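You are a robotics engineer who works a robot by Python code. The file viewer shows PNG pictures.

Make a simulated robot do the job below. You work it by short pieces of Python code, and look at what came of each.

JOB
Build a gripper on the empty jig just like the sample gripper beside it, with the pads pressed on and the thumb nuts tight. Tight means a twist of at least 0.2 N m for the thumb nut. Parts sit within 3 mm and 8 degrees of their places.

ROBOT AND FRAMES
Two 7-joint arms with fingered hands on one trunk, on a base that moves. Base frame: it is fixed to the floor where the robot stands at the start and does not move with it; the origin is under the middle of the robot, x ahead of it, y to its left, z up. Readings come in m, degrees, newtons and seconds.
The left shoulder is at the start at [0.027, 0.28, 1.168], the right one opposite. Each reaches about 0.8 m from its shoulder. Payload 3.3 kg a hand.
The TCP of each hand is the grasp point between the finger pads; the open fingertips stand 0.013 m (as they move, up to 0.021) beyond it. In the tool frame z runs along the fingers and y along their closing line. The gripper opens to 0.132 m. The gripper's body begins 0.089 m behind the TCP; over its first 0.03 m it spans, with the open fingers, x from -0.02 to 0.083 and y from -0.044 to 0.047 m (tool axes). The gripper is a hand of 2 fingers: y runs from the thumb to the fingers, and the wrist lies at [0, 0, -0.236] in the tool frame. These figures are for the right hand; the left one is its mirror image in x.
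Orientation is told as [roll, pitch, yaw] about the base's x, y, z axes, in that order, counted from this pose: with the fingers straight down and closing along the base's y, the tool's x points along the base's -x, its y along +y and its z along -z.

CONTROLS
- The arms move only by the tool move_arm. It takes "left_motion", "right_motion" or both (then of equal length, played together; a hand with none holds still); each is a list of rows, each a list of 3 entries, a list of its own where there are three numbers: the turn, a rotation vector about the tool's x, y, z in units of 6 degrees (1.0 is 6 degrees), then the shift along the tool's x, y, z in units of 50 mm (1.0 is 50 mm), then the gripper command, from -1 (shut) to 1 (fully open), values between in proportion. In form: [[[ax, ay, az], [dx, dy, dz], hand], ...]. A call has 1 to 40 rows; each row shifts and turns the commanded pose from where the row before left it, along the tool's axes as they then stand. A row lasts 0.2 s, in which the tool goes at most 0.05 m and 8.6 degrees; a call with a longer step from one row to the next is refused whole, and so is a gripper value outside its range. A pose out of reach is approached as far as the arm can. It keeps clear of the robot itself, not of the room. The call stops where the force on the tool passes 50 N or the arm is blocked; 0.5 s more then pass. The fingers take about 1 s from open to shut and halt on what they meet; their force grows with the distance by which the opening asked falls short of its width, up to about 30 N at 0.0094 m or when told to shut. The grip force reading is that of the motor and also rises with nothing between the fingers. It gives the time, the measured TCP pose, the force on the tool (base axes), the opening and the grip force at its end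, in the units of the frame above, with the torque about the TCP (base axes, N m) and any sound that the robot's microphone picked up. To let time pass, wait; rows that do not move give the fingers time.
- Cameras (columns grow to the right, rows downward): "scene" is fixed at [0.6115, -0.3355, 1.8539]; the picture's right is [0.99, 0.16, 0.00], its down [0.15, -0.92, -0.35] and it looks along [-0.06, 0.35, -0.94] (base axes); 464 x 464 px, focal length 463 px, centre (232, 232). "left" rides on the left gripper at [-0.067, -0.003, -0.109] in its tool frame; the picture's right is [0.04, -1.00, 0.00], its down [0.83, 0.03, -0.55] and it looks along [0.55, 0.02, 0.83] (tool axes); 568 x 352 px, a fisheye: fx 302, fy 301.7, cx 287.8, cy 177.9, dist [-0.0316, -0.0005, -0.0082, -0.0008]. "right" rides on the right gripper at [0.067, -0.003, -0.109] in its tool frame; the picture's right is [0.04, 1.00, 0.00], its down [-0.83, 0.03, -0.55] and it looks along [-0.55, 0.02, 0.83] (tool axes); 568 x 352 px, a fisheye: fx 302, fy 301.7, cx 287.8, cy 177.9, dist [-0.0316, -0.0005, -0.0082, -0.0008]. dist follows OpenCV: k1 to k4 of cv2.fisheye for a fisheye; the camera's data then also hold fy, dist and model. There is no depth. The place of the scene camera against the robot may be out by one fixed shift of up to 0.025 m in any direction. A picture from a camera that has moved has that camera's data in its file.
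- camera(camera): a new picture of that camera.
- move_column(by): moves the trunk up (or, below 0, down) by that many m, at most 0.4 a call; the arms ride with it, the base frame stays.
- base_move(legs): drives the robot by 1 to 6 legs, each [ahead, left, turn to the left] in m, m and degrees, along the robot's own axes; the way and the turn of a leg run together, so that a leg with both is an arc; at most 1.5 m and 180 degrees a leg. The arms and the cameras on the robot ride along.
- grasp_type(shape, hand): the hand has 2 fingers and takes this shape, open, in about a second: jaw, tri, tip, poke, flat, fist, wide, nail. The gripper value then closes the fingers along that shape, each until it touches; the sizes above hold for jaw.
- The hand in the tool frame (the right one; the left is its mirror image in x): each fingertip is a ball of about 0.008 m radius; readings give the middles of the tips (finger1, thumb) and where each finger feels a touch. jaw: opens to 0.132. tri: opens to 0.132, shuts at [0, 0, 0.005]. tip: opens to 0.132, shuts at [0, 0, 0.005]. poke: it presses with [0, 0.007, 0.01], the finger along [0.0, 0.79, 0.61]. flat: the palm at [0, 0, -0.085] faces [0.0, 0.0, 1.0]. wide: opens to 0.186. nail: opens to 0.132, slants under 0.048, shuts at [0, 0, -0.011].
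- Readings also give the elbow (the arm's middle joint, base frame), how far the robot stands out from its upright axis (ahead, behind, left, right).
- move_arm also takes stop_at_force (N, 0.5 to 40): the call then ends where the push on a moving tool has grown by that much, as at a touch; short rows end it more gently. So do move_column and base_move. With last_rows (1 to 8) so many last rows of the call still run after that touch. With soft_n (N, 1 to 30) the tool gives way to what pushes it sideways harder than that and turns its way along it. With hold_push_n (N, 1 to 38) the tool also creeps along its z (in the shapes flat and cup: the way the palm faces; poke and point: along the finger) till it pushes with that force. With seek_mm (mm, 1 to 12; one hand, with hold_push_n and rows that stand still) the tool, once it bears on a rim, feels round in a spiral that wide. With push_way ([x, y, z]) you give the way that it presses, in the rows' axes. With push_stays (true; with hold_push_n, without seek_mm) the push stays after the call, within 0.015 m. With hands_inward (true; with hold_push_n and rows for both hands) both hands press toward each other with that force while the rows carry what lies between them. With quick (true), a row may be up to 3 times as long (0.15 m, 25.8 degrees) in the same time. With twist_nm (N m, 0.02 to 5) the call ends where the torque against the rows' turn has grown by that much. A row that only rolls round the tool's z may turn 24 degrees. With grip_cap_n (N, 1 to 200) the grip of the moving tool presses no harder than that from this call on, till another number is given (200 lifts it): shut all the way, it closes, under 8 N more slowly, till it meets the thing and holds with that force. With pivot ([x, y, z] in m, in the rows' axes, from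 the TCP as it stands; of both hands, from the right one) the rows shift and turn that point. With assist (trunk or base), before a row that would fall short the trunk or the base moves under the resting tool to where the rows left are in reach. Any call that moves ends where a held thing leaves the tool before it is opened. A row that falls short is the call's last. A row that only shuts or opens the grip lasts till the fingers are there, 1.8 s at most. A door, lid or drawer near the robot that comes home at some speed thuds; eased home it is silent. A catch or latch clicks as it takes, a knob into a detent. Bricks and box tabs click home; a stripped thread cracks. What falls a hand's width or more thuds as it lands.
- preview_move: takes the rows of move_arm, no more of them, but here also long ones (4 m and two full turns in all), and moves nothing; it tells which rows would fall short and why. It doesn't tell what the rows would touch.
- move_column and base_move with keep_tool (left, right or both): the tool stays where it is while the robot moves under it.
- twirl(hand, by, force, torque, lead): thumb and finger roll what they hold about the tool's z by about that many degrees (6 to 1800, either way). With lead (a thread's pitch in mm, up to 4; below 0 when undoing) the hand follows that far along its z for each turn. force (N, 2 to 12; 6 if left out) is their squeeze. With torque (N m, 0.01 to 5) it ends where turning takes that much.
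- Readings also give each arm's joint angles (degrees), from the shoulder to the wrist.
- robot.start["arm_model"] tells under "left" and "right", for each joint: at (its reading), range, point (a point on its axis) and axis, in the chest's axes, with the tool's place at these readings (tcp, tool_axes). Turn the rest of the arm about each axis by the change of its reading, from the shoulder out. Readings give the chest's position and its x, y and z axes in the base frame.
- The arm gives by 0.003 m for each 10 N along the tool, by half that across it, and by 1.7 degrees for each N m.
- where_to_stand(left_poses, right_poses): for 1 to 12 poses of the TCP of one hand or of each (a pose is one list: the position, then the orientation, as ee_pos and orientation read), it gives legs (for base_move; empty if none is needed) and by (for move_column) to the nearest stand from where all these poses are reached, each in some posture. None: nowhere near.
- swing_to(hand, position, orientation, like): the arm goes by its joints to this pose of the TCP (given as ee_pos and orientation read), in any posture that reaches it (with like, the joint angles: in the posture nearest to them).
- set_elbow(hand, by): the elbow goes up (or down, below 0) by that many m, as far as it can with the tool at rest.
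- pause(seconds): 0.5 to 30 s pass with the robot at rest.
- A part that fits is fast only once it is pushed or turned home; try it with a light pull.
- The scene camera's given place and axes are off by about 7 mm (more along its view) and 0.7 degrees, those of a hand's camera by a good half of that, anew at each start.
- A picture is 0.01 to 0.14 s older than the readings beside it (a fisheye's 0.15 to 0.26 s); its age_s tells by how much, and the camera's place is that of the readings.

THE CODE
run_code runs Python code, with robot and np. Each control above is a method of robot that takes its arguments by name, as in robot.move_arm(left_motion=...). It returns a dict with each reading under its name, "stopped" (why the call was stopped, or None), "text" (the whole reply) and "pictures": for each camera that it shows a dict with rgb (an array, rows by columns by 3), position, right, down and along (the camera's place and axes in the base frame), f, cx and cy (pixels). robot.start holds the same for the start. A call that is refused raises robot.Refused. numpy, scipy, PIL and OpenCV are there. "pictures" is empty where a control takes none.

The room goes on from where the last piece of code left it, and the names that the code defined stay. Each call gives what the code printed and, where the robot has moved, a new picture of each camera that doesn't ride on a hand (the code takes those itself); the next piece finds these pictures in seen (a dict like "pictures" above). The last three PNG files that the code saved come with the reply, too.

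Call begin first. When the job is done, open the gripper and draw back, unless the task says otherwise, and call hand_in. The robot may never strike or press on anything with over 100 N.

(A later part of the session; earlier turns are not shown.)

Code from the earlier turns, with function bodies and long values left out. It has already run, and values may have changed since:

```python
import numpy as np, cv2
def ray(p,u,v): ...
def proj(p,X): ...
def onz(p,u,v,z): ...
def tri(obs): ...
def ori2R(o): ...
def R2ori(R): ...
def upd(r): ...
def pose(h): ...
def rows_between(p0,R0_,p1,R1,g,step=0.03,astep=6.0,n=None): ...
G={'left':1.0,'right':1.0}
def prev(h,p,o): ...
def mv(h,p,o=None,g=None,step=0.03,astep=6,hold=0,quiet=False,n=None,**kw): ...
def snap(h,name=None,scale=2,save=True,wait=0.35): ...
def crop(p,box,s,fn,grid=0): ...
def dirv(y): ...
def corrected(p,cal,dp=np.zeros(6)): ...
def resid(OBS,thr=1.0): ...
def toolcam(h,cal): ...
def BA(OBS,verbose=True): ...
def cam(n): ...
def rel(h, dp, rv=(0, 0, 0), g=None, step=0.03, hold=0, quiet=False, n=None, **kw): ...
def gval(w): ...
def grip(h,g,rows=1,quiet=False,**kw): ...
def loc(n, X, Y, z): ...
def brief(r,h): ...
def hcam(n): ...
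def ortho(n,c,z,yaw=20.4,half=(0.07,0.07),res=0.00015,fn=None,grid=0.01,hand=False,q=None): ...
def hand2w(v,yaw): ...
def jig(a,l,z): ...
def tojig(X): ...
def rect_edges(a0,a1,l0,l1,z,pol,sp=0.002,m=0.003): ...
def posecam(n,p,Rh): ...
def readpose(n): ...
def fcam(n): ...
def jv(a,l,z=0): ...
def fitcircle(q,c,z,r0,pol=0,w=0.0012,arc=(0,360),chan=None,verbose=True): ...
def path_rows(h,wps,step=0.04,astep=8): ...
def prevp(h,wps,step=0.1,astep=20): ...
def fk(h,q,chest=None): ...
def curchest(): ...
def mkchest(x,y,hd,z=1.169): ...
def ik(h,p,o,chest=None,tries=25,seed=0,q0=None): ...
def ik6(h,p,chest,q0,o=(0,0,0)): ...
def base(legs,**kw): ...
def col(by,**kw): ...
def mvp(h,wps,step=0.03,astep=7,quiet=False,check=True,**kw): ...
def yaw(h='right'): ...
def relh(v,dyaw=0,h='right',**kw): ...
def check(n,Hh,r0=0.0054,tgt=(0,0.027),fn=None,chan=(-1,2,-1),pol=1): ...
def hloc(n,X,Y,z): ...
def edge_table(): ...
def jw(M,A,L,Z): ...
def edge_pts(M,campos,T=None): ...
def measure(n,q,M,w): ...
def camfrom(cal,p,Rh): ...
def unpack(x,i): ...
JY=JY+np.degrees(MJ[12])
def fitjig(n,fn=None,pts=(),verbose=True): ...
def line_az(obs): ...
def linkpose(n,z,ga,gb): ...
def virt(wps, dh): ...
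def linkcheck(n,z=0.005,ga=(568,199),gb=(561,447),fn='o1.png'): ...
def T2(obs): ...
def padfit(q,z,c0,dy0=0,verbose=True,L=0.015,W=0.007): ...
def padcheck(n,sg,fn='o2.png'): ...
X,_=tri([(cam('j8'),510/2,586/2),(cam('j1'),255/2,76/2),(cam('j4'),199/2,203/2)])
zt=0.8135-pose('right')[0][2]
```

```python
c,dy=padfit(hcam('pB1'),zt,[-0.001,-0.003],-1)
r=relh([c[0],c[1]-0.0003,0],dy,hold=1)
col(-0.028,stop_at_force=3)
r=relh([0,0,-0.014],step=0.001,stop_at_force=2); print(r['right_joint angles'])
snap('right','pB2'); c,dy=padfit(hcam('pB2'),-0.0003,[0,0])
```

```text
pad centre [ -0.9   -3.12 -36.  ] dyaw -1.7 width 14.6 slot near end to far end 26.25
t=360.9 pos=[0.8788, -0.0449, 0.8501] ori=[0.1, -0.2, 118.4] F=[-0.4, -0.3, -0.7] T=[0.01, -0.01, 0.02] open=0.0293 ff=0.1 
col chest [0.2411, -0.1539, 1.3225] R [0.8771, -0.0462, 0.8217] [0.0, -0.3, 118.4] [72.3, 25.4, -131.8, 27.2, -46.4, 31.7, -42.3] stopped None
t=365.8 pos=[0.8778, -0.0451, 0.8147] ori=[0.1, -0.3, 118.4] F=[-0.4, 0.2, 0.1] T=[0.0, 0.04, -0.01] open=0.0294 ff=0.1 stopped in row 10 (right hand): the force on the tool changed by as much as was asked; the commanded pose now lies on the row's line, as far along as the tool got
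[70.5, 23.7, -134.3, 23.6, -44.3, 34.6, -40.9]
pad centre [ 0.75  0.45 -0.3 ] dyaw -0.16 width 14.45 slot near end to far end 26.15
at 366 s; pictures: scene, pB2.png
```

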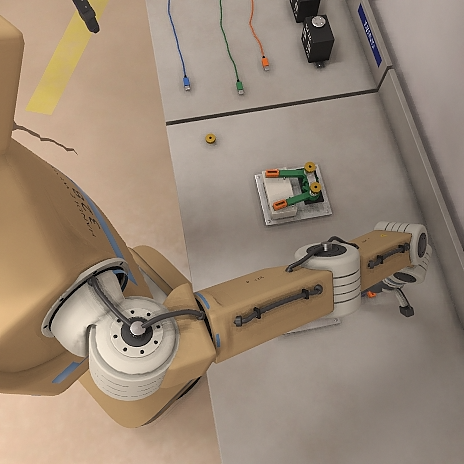

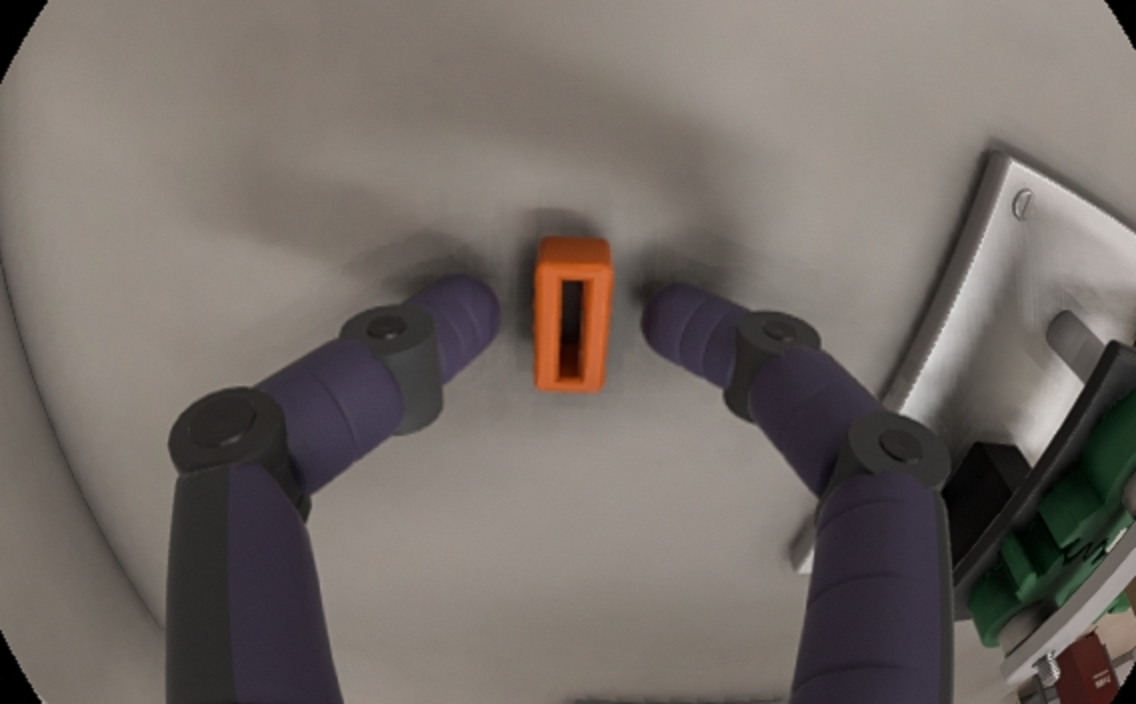

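```python
r=relh([0,0,0.0005],hold=1)
r=grip('right',gval(0.020),rows=3)
r=grip('right',-1,rows=2,grip_cap_n=6)
r=grip('right',-1,rows=3,grip_cap_n=18)
r=rel('right',[0,0,0.03],step=0.008,hold=2)
snap('right','pB3',save=False); Hp,dyp=padfit(hcam('pB3'),-0.0008,[0,0])
TL=jig(-0.0847,0.0415,0); yP=JY+180-9.7-dyp
t=TL-hand2w([Hp[0],Hp[1],0],yP)
r=mvp('right',[([0.87,-0.045,0.915],[0,0,125]),([0.75,-0.055,0.92],[0,0,165]),([t[0],t[1],0.915],[0,0,yP]),([t[0],t[1],0.877],[0,0,yP])],step=0.02)
if r is not None: e,ang=padcheck('pB4',1)
```

```text
t=366.9 pos=[0.8772, -0.048, 0.8154] ori=[0.0, -0.3, 118.4] F=[0.0, 0.8, -0.4] T=[-0.02, 0.05, -0.01] open=0.0294 ff=0.0 
t=368.4 pos=[0.8771, -0.0477, 0.8159] ori=[0.0, -0.3, 118.4] F=[0.1, 0.4, 0.6] T=[0.0, 0.02, -0.03] open=0.016 ff=1.4 right_mean force: [-0.02, -0.01, 0.26]|right_touch: [[0.0003, 0.0066, 0.0043], [-0.0009, -0.0082, 0.0039]]
[[-0.0003, 0.014, 0.0046], [-0.0007, -0.0155, 0.0049]]
t=369.0 pos=[0.877, -0.0479, 0.8156] ori=[0.1, -0.3, 118.4] F=[0.2, 0.2, 0.5] T=[0.0, 0.01, -0.01] open=0.0152 ff=5.8 right_mean force: [0.04, 0.45, 0.22]|right_touch: [[-0.0001, 0.007, 0.0043], [0.001, -0.0077, 0.0043]]
[[-0.0002, 0.0127, 0.0034], [-0.0002, -0.0142, 0.0045]]
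t=369.7 pos=[0.877, -0.0478, 0.8156] ori=[0.1, -0.3, 118.4] F=[-0.5, -0.2, 0.1] T=[-0.04, 0.02, -0.02] open=0.0135 ff=18.1 right_mean force: [-0.17, 0.2, 0.17]|right_touch: [[0.0008, 0.0077, 0.0034], [0.0001, -0.0076, 0.0032]]
[[0.0003, 0.0123, 0.0039], [-0.0007, -0.0139, 0.0038]]
t=371.2 pos=[0.8767, -0.0485, 0.8468] ori=[0.0, -0.3, 118.4] F=[0.0, -0.2, 0.1] T=[0.0, 0.0, -0.03] open=0.0135 ff=17.5 right_mean force: [0.18, -0.06, 0.09]|right_touch: [[0.0, 0.0074, 0.004], [0.0, -0.0073, 0.0038]]
pad centre [ 0.8  -0.21 -0.8 ] dyaw 0.06 width 14.0 slot near end to far end 26.5
t=375.9 pos=[0.6579, -0.0704, 0.8758] ori=[0.2, 0.0, -169.3] F=[0.1, -0.2, -0.3] T=[0.03, 0.0, 0.01] open=0.0134 ff=18.0 right_touch: [[-0.0003, 0.0068, 0.0044], [-0.0009, -0.0078, 0.0039]]
[86.2, 39.6, -123.0, 108.9, -57.0, -13.9, -69.7]
pB4 n 68 med px 0.24 corr mm [-0.28 -0.15  0.2 ] | TCP in jig [-82.86  42.99 875.28] ori [   0.26   -0.01 -169.38]
pad centre [ 0.85 -0.38 -0.8 ] dyaw 0.12 width 14.2 slot near end to far end 26.0
pad in jig [-83.63  43.5  874.48] need [-1.07 -2.1 ] turn 0.12
at 376 s; pictures: scene, pB4.png, o2.png
```

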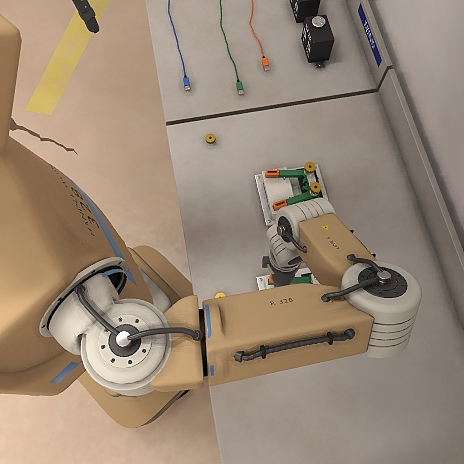

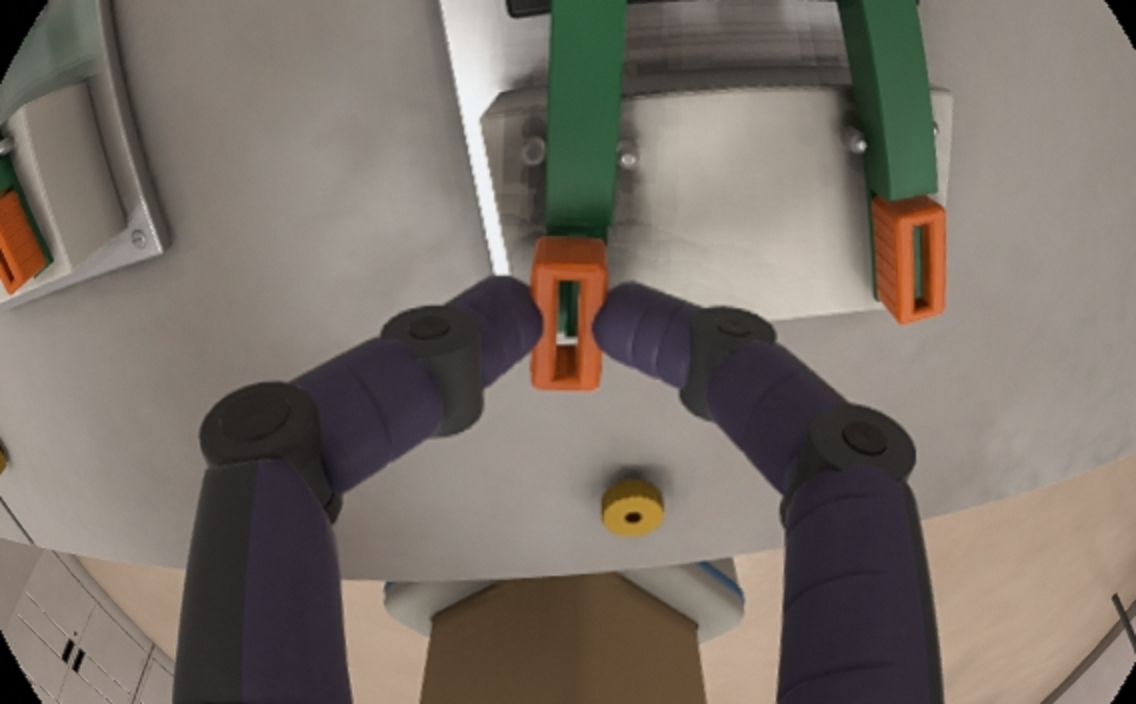

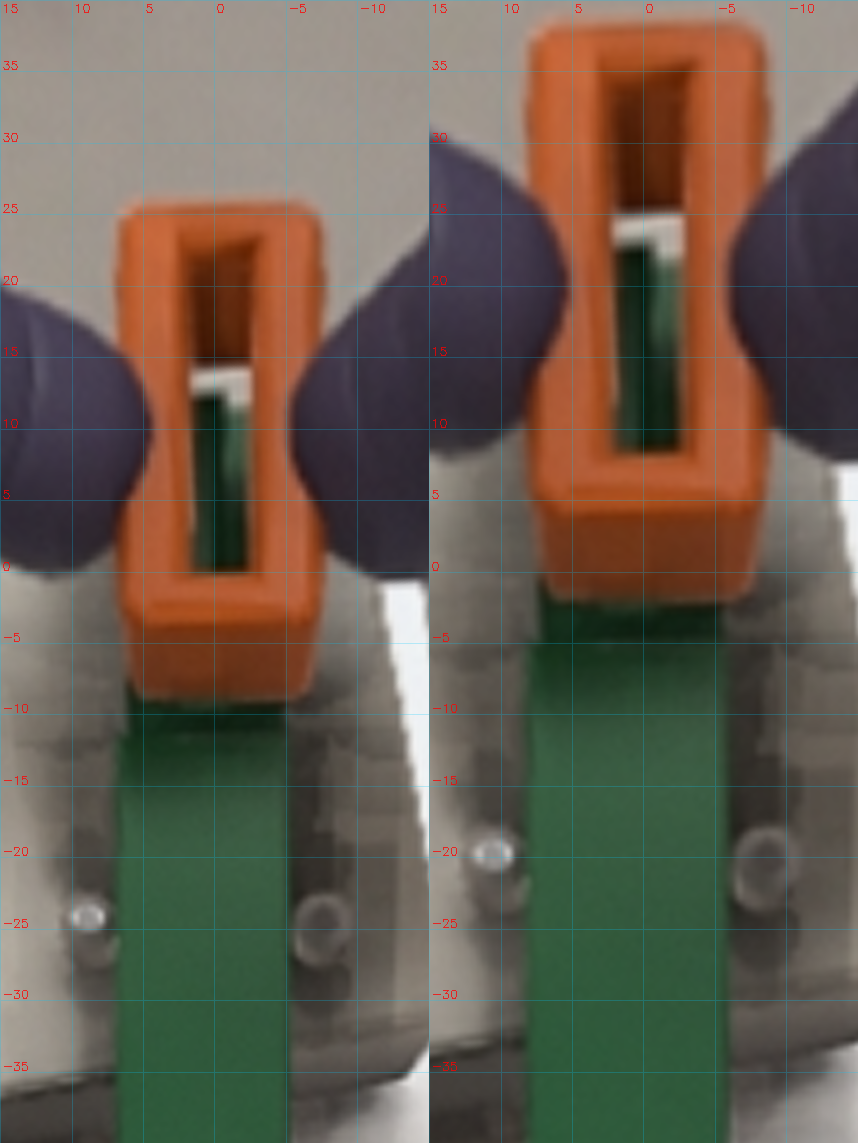

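```python
r=relh([0.0005,0.0014,-0.001],hold=1)
e,ang=padcheck('pB5',1)
```

```text
t=376.3 pos=[0.6565, -0.0714, 0.874] ori=[0.2, 0.0, -169.3] F=[0.8, 0.2, 0.5] T=[0.02, 0.03, 0.02] open=0.0134 ff=17.7 right_touch: [[0.0002, 0.0074, 0.0036], [-0.0003, -0.0076, 0.0038]]
pB5 n 60 med px 0.22 corr mm [1.48 0.84 0.42] | TCP in jig [-82.48  42.27 874.41] ori [   0.29   -0.01 -169.34]
pad centre [ 0.85 -0.38 -0.8 ] dyaw 0.04 width 14.2 slot near end to far end 26.0
pad in jig [-83.25  42.79 873.61] need [-1.45 -1.39] turn 0.15
at 376 s; pictures: scene, pB5.png, o2.png
```

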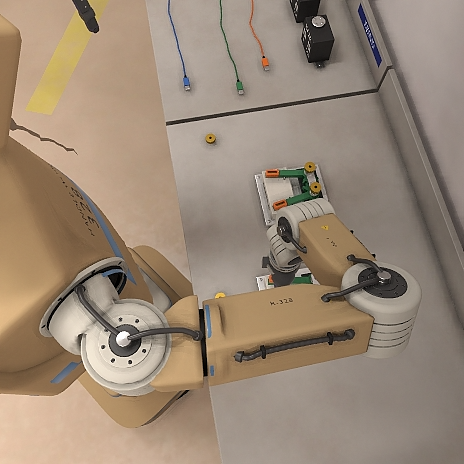

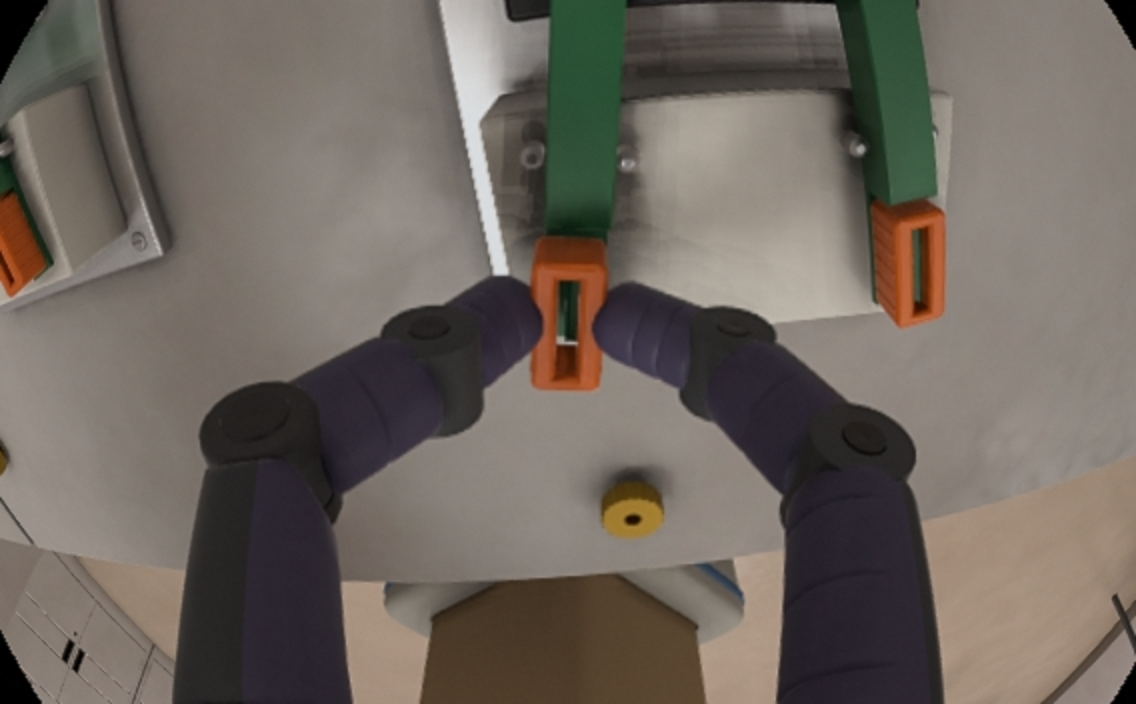

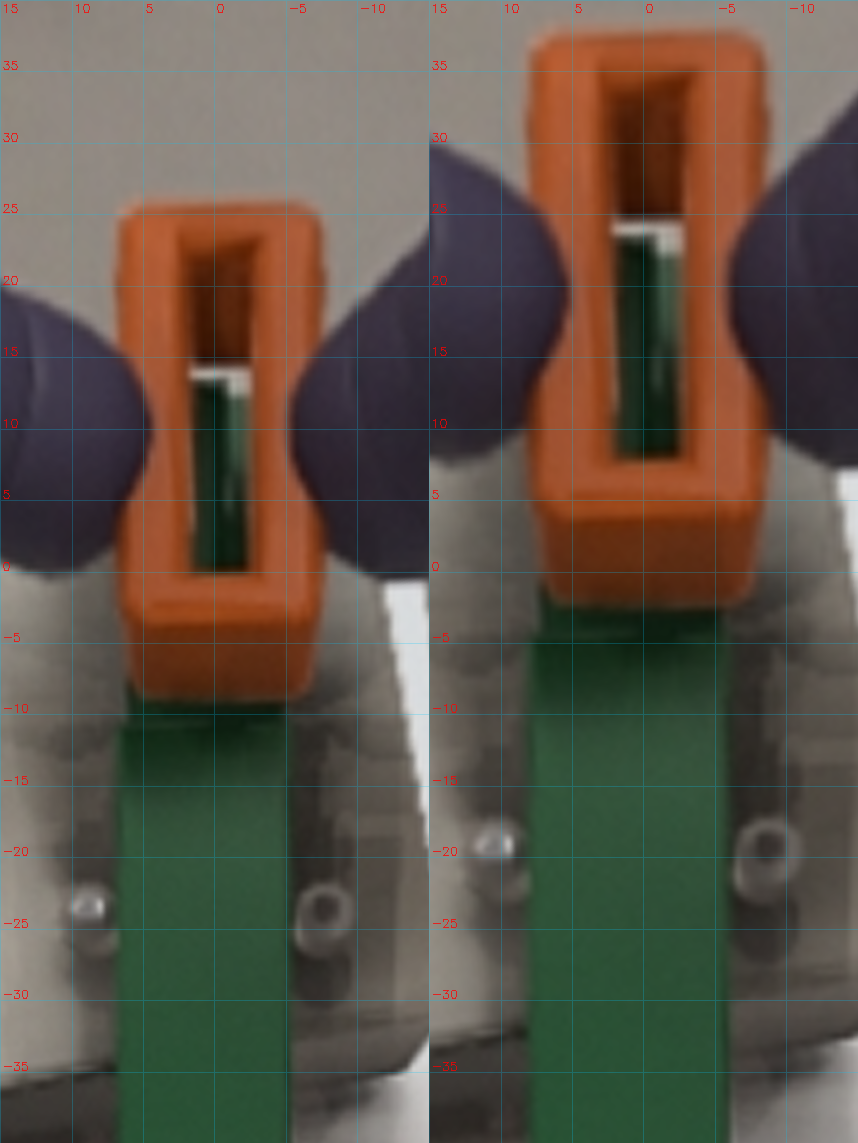

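```python
r=relh([0.0005,0.0008,0.006],quiet=True)
r=relh([0,0,-0.006],step=0.001,hold=1)
e,ang=padcheck('pB6',1)
```

```text
t=379.1 pos=[0.6566, -0.0738, 0.8744] ori=[0.2, 0.1, -169.3] F=[1.1, 0.1, -0.2] T=[0.01, -0.02, 0.01] open=0.0134 ff=18.1 right_touch: [[0.0001, 0.0068, 0.0031], [-0.0006, -0.0081, 0.0044]]
pB6 n 62 med px 0.22 corr mm [ 0.84 -2.28 -0.28] | TCP in jig [-85.55  37.09 873.62] ori [   0.31    0.05 -169.43]
pad centre [ 0.7  -0.37 -0.8 ] dyaw 0.01 width 13.95 slot near end to far end 25.8
pad in jig [-86.17  37.58 872.82] need [1.47 3.82] turn 0.27
at 379 s; pictures: scene, pB6.png, o2.png
```

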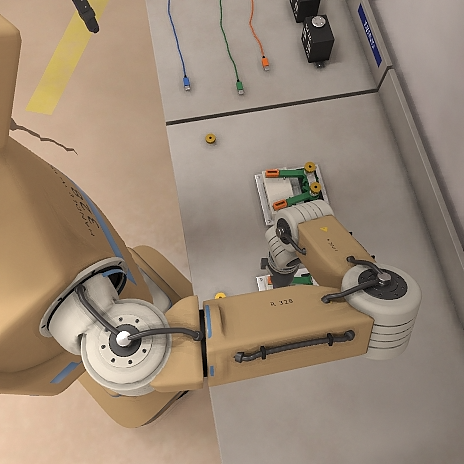

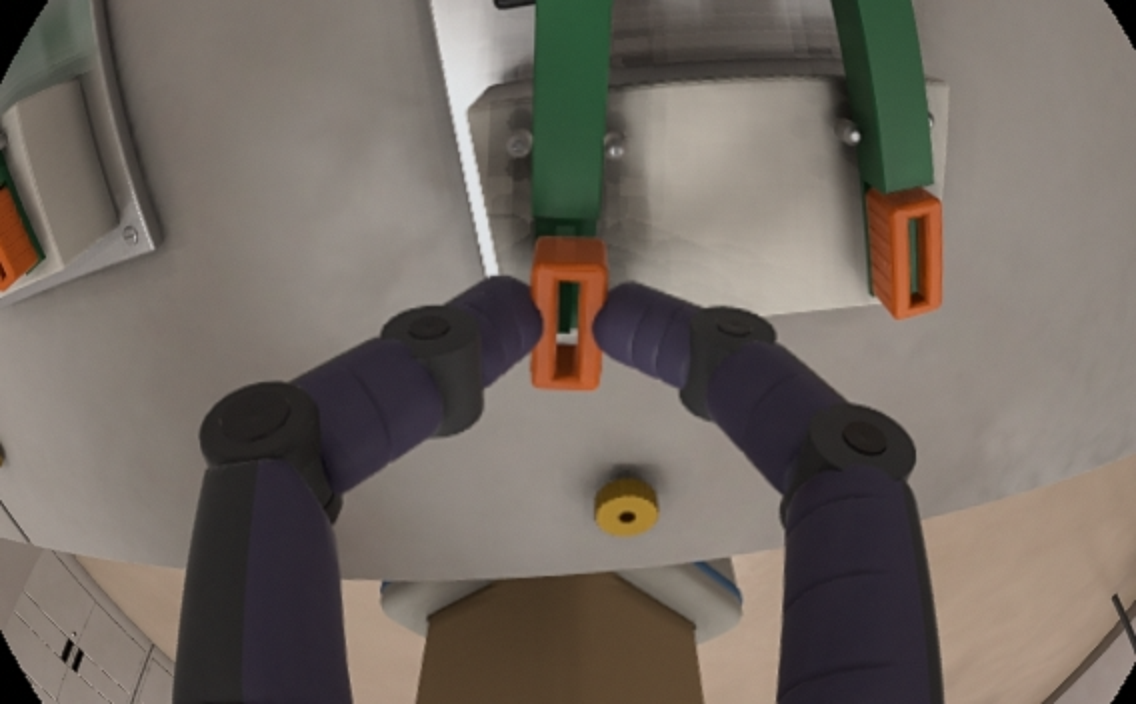

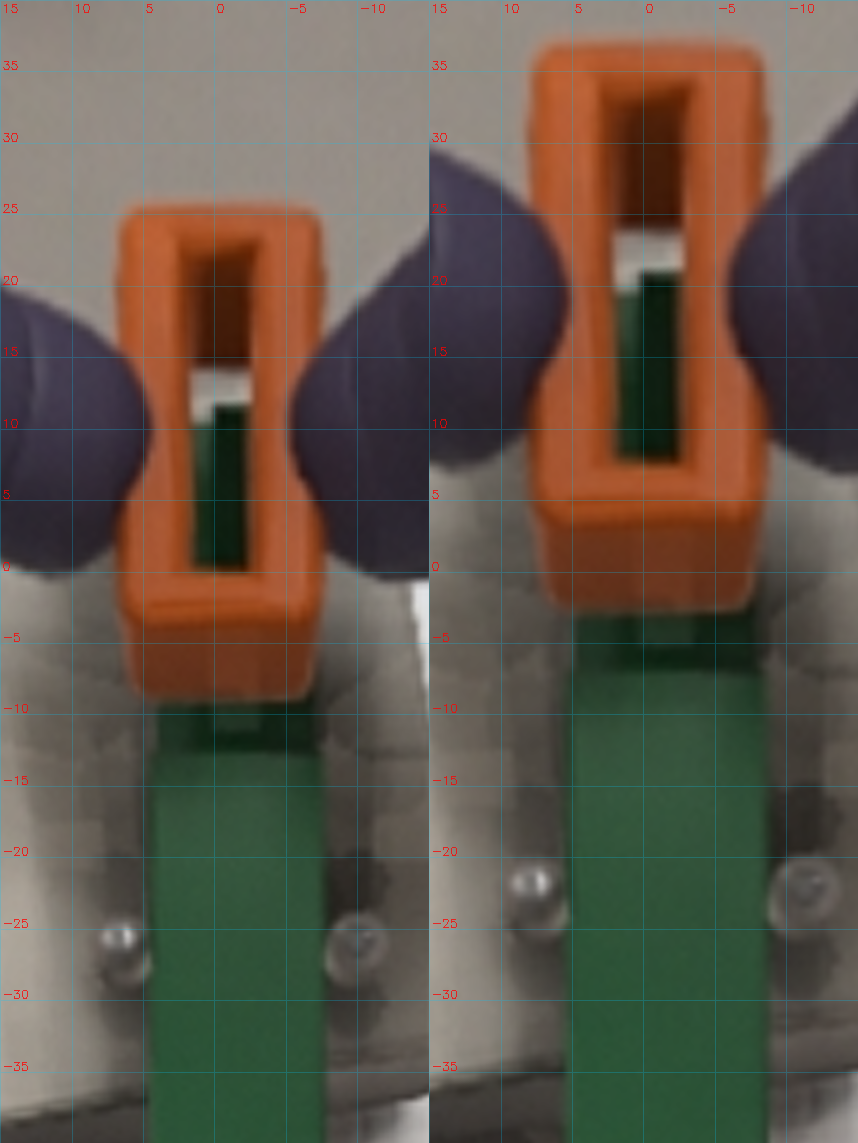

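```python
r=relh([-0.0010,-0.0010,0.006],quiet=True)
r=relh([0,0,-0.006],step=0.001,hold=1)
e,ang=padcheck('pB7',1)
```

```text
t=381.4 pos=[0.6574, -0.0701, 0.8721] ori=[0.2, 0.1, -169.3] F=[0.5, -1.4, 2.4] T=[-0.01, 0.0, 0.0] open=0.0135 ff=17.9 right_touch: [[0.0, 0.0077, 0.0038], [-0.0001, -0.0077, 0.0034]]
pB7 n 62 med px 0.27 corr mm [-0.18 -0.53  0.9 ] | TCP in jig [-83.9   42.5  873.02] ori [   0.28    0.05 -169.43]
pad centre [ 0.9  -0.35 -0.8 ] dyaw 0.13 width 13.9 slot near end to far end 26.05
pad in jig [-84.72  43.   872.22] need [ 0.02 -1.6 ] turn 0.16
at 381 s; pictures: scene, pB7.png, o2.png
```

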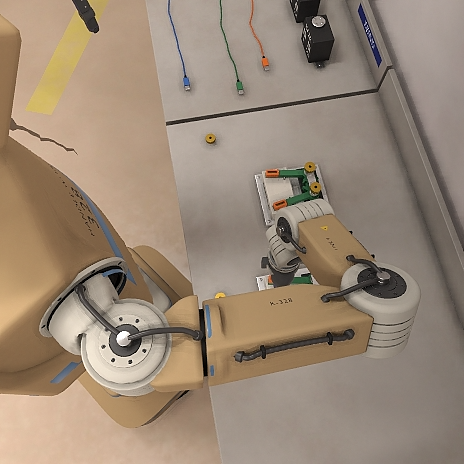

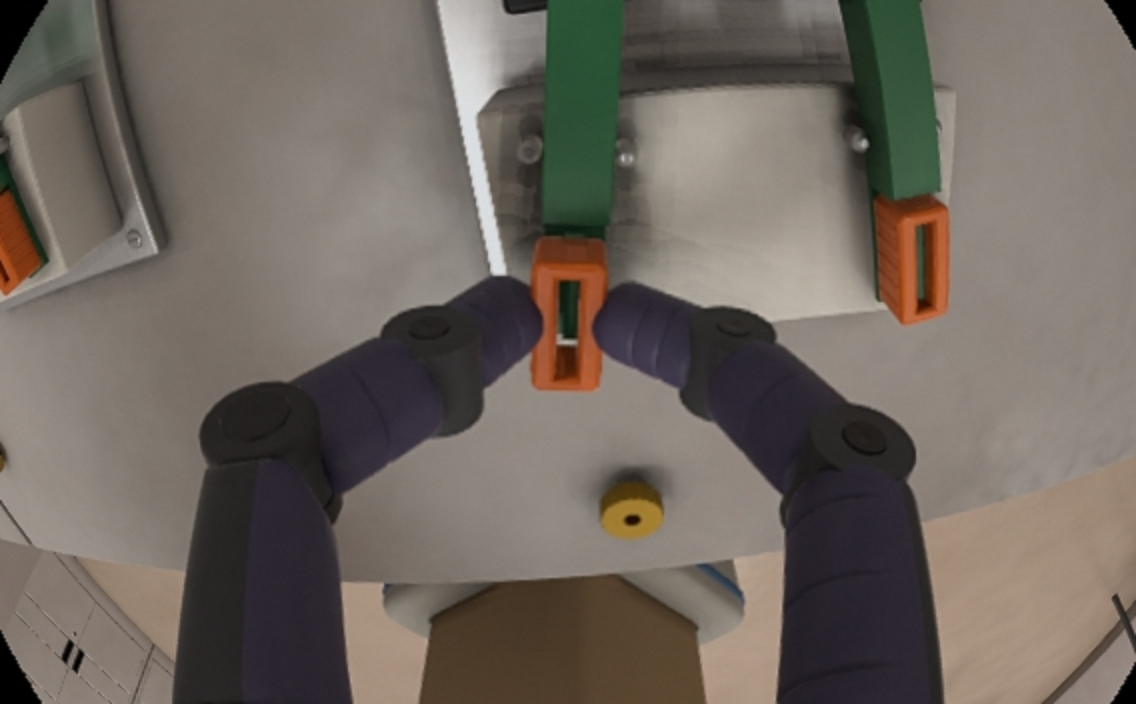

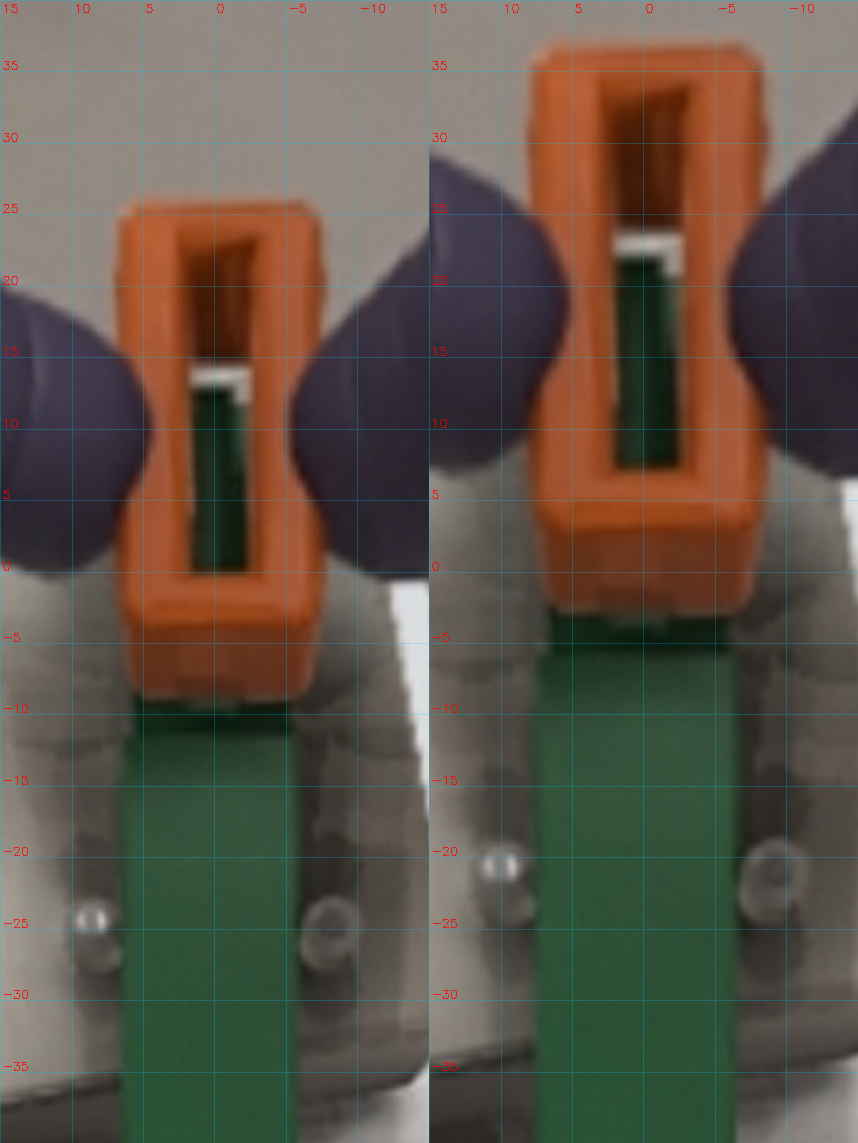

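```python
r=relh([0,0.0004,0],hold=3)
r=relh([0,0,-0.011],step=0.0007,stop_at_force=4)
e,ang=padcheck('pB8',1)
```

```text
t=382.3 pos=[0.6575, -0.0706, 0.872] ori=[0.2, 0.1, -169.3] F=[-0.4, -1.0, 0.0] T=[0.01, -0.02, 0.03] open=0.0134 ff=17.9 right_mean force: [0.08, 0.37, 1.14]|right_touch: [[-0.0006, 0.0069, 0.0036], [0.0004, -0.0085, 0.0043]]
t=386.2 pos=[0.6574, -0.0697, 0.8637] ori=[0.2, 0.1, -169.3] F=[0.2, -1.2, 1.9] T=[0.03, 0.01, 0.03] open=0.0142 ff=18.6 heard: snap|stopped in row 16 (right hand): the force on the tool changed by as much as was asked; the commanded pose now lies on the row's line, as far along as the tool got|right_touch: [[-0.0001, 0.0071, 0.0045], [0.0001, -0.0071, 0.0023]]
pB8 n 55 med px 0.24 corr mm [ 0.51 -0.77  0.26] | TCP in jig [-83.31  41.99 863.3 ] ori [   0.28    0.04 -169.38]
pad centre [ 1.2 -0.  -0.8] dyaw 0.04 width 13.9 slot near end to far end 26.25
pad in jig [-84.5  42.2 862.5] need [-0.2 -0.8] turn 0.2
at 386 s; pictures: scene, pB8.png, o2.png
```

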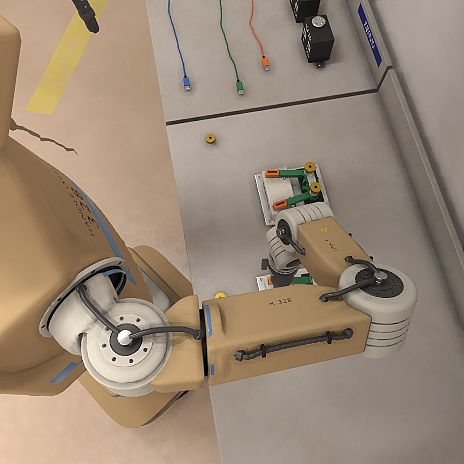

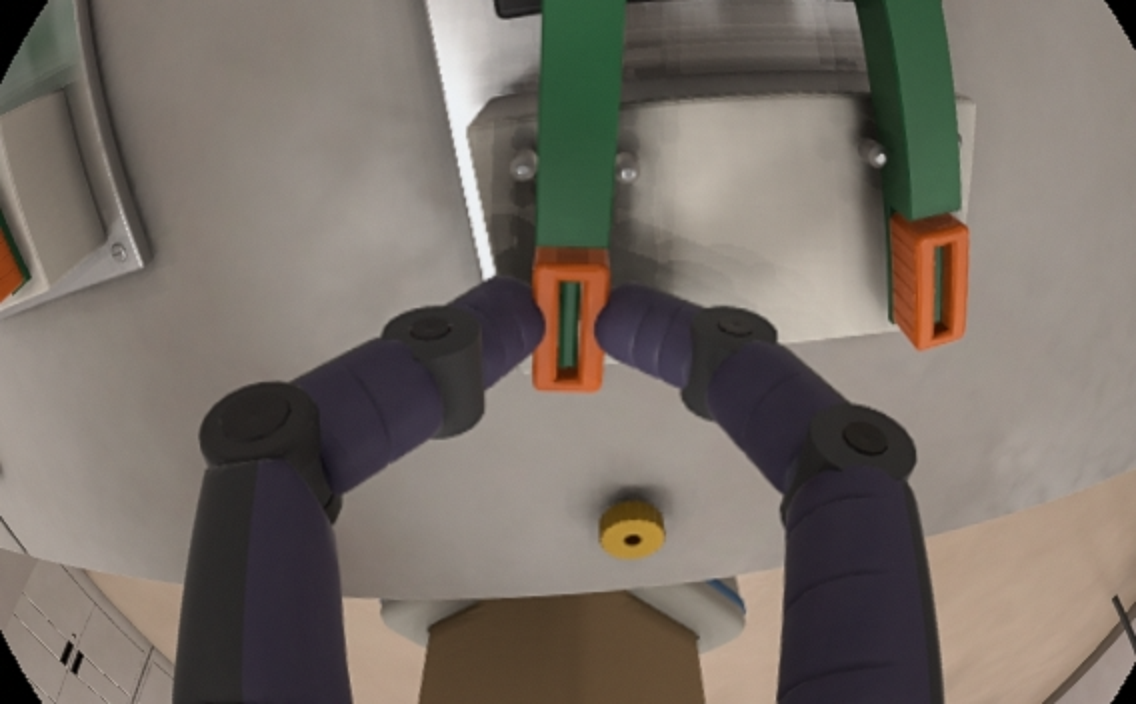

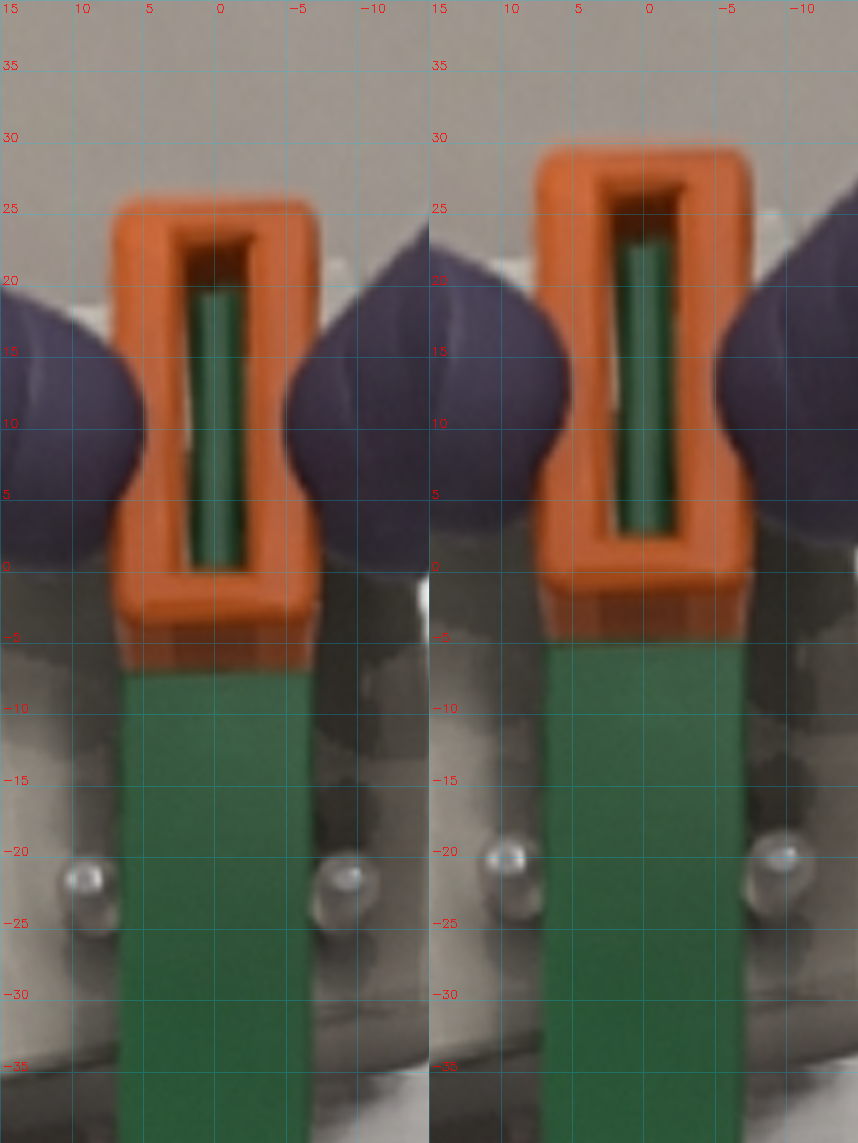

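```python
for i in range(6):
    r=relh([0,0,-0.0012],hold=3,quiet=True)
    print(r['right_ee_pos'],r['right_mean force'],[l for l in r['text'].split('\n') if 'heard' in l])
    if r['right_mean force'][2]>11: break
r=relh([0,0,0.0012*(i+1)-0.001],hold=2)
r=grip('right',gval(0.028),rows=4)
r=relh([0,0,0.055],step=0.008)
snap('right','pB9')
N1=np.array([0.540,-0.1235,0.815])
prevp('right',[([0.58,-0.11,0.91],[0,0,110]),([N1[0],N1[1],0.86],[0,0,110]),([N1[0],N1[1],0.812],[0,0,110])],0.03,10)
```

```text
[0.6574, -0.0699, 0.8636] [-0.07, 0.49, 3.56] []
[0.6574, -0.0699, 0.8633] [-0.03, -0.07, 6.46] []
[0.6577, -0.0711, 0.8631] [0.5, -0.39, 8.99] []
[0.6577, -0.0709, 0.8628] [0.09, -0.89, 11.86] []
t=390.7 pos=[0.6567, -0.0706, 0.864] ori=[0.2, 0.1, -169.3] F=[-0.6, 0.5, 3.7] T=[0.03, -0.01, 0.01] open=0.0139 ff=18.1 right_mean force: [-0.06, -0.1, 4.18]|right_touch: [[-0.0005, 0.0072, 0.0042], [0.0003, -0.0065, 0.0045]]
t=393.3 pos=[0.6567, -0.0702, 0.8639] ori=[0.2, 0.0, -169.3] F=[-0.4, -0.3, 0.2] T=[0.0, -0.03, -0.01] open=0.0276 ff=0.1 right_mean force: [-0.14, -0.13, 0.6]
[[0.0, 0.0227, 0.0053], [-0.0002, -0.0233, 0.0043]]
t=395.1 pos=[0.6588, -0.0705, 0.9162] ori=[0.2, 0.1, -169.3] F=[0.2, 0.2, -0.1] T=[0.0, 0.02, -0.01] open=0.0275 ff=0.0 
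14 rows: every row is in reach
at 395 s; pictures: scene, pB9.png
```

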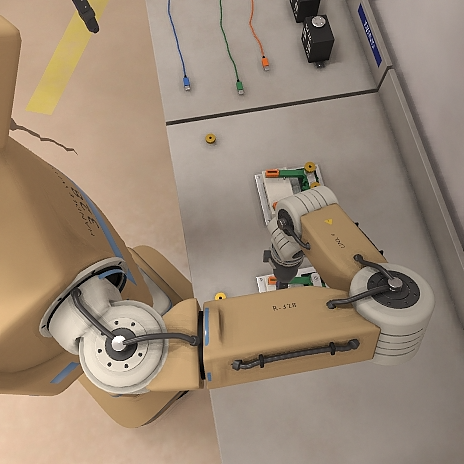

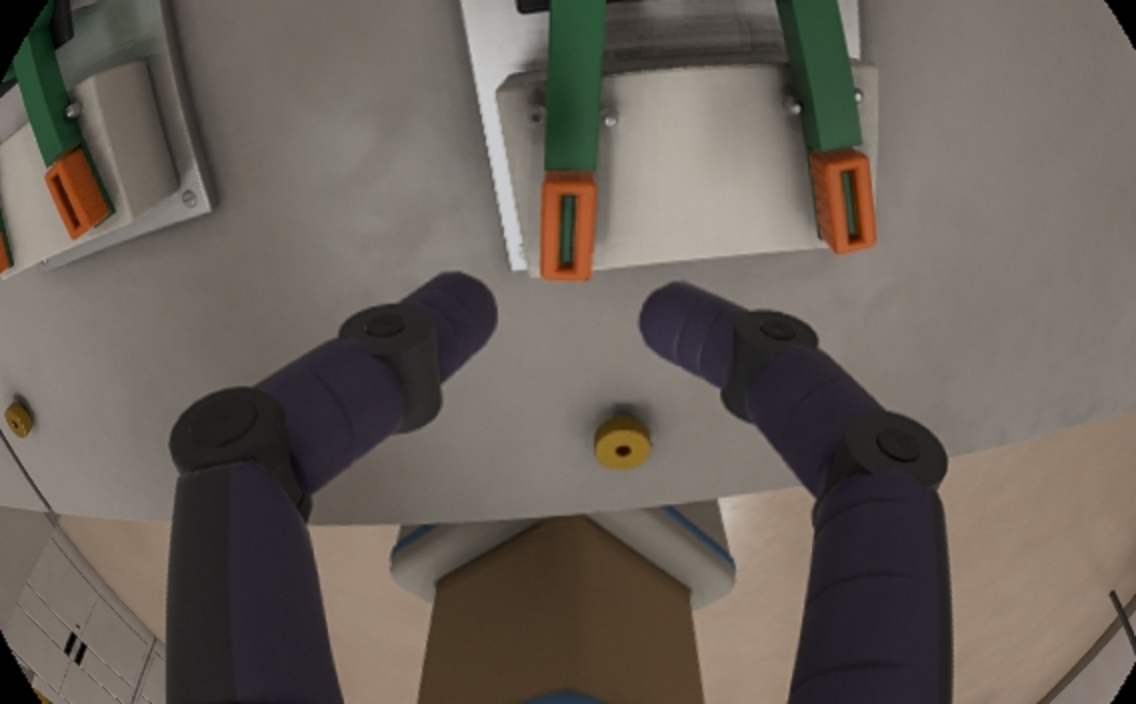

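```python
r=mvp('right',[([0.58,-0.11,0.915],[0,0,110])])
r=upd(robot.grasp_type(shape='tip',hand='right')); G['right']=gval(0.038)
r=grip('right',G['right'],rows=3)
r=mvp('right',[([N1[0],N1[1],0.89],[0,0,110]),([N1[0],N1[1],0.845],[0,0,110])],step=0.02)
snap('right','n1a')
zt=0.816-pose('right')[0][2]
ortho('n1a',[0,0],zt,yaw=0,hand=True,half=(0.03,0.03),res=0.00007,grid=0.005,fn='o2.png');
```

```text
t=398.1 pos=[0.5778, -0.1101, 0.9161] ori=[0.1, -0.1, 109.9] F=[0.0, -0.2, -0.2] T=[0.03, -0.04, 0.03] open=0.0275 ff=0.0 
[85.1, 37.3, -115.8, 132.9, -70.7, -22.7, 37.6]
t=401.6 pos=[0.5778, -0.1102, 0.916] ori=[0.1, -0.1, 109.9] F=[0.0, 0.3, -0.2] T=[-0.01, 0.02, 0.0] open=0.0382 ff=0.1 right_mean force: [0.05, 0.01, 0.03]
[[0.0002, 0.0268, 0.0048], [-0.0003, -0.0267, 0.0034]]
t=403.3 pos=[0.5423, -0.1234, 0.8479] ori=[0.0, 0.2, 110.1] F=[0.2, 0.0, -0.2] T=[0.02, 0.05, 0.02] open=0.0382 ff=0.0 
[72.2, 29.9, -120.5, 124.2, -64.4, -34.7, 35.5]
at 403 s; pictures: scene, n1a.png, o2.png
```

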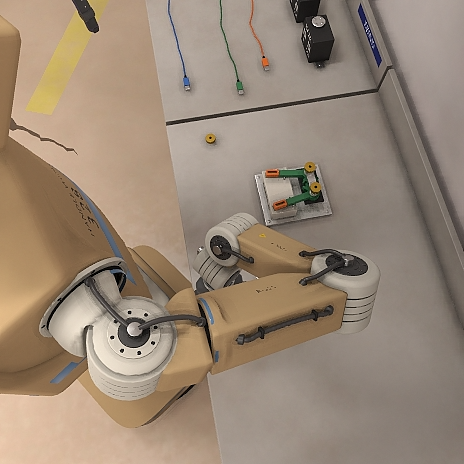

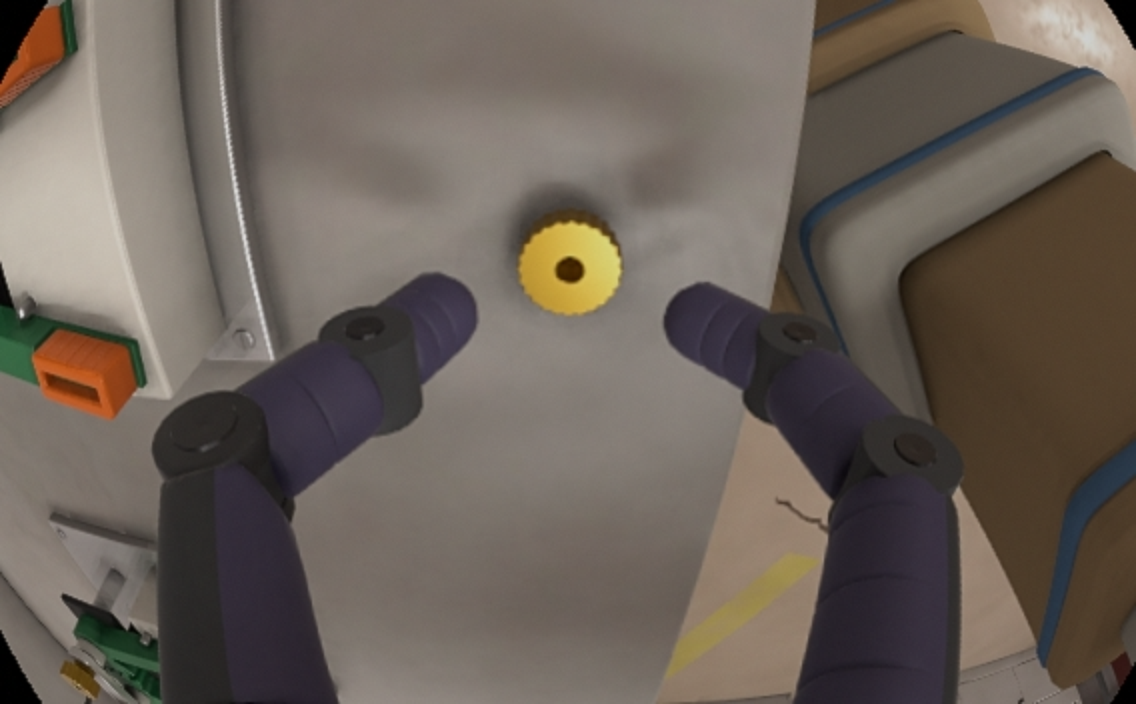

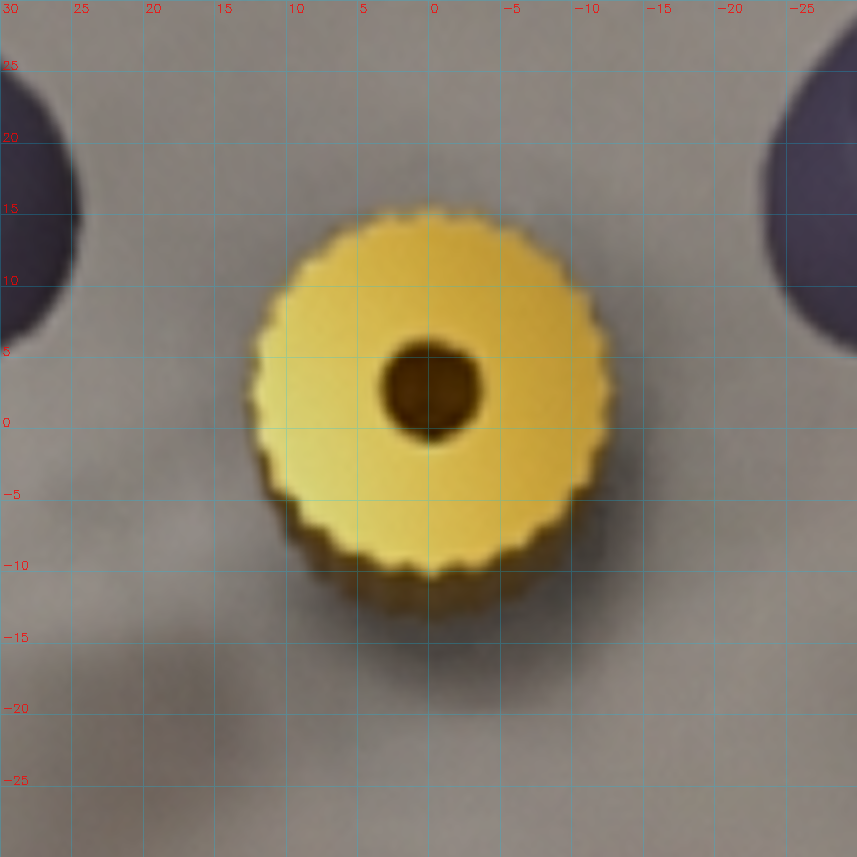

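```python
c,rr=fitcircle(hcam('n1a'),[0.0026,0],zt,0.0035,pol=1)
r=relh([c[0],c[1],-0.024],step=0.006,hold=1)
r=relh([0,0,-0.014],step=0.001,stop_at_force=2)
snap('right','n1b',save=False); 
for z in (0.001,0.002,0.003): fitcircle(hcam('n1b'),[0,0],z,0.0035,pol=1,w=0.002)
r=relh([0,0,0.003],hold=1)
snap('right','n1c'); c,rr=fitcircle(hcam('n1c'),[0,0],-0.001,0.0035,pol=1,w=0.002)
```

```text
circle [  2.71  -0.16 -31.9 ] dia 7.02 med 0.05
t=404.5 pos=[0.5403, -0.1228, 0.823] ori=[0.0, 0.1, 110.1] F=[0.0, 0.0, -1.0] T=[0.02, 0.01, 0.01] open=0.0382 ff=0.1 
t=407.1 pos=[0.5397, -0.1224, 0.8159] ori=[0.1, 0.1, 110.1] F=[-0.1, 0.6, 0.5] T=[0.02, 0.05, 0.02] open=0.0386 ff=0.1 stopped in row 10 (right hand): the force on the tool changed by as much as was asked; the commanded pose now lies on the row's line, as far along as the tool got|right_touch: [[-0.0011, 0.0273, 0.0144], -]
circle [-0.77 -0.64  1.  ] dia 7.09 med 0.076
circle [-1.37 -0.65  2.  ] dia 7.03 med 0.071
circle [-1.97 -0.65  3.  ] dia 6.95 med 0.068
t=407.6 pos=[0.5391, -0.1221, 0.8175] ori=[0.0, 0.1, 110.1] F=[0.3, 0.4, 0.4] T=[0.01, -0.01, 0.03] open=0.0382 ff=0.0 
circle [-0.08 -0.83 -1.  ] dia 7.11 med 0.039
at 408 s; pictures: scene, n1c.png
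```

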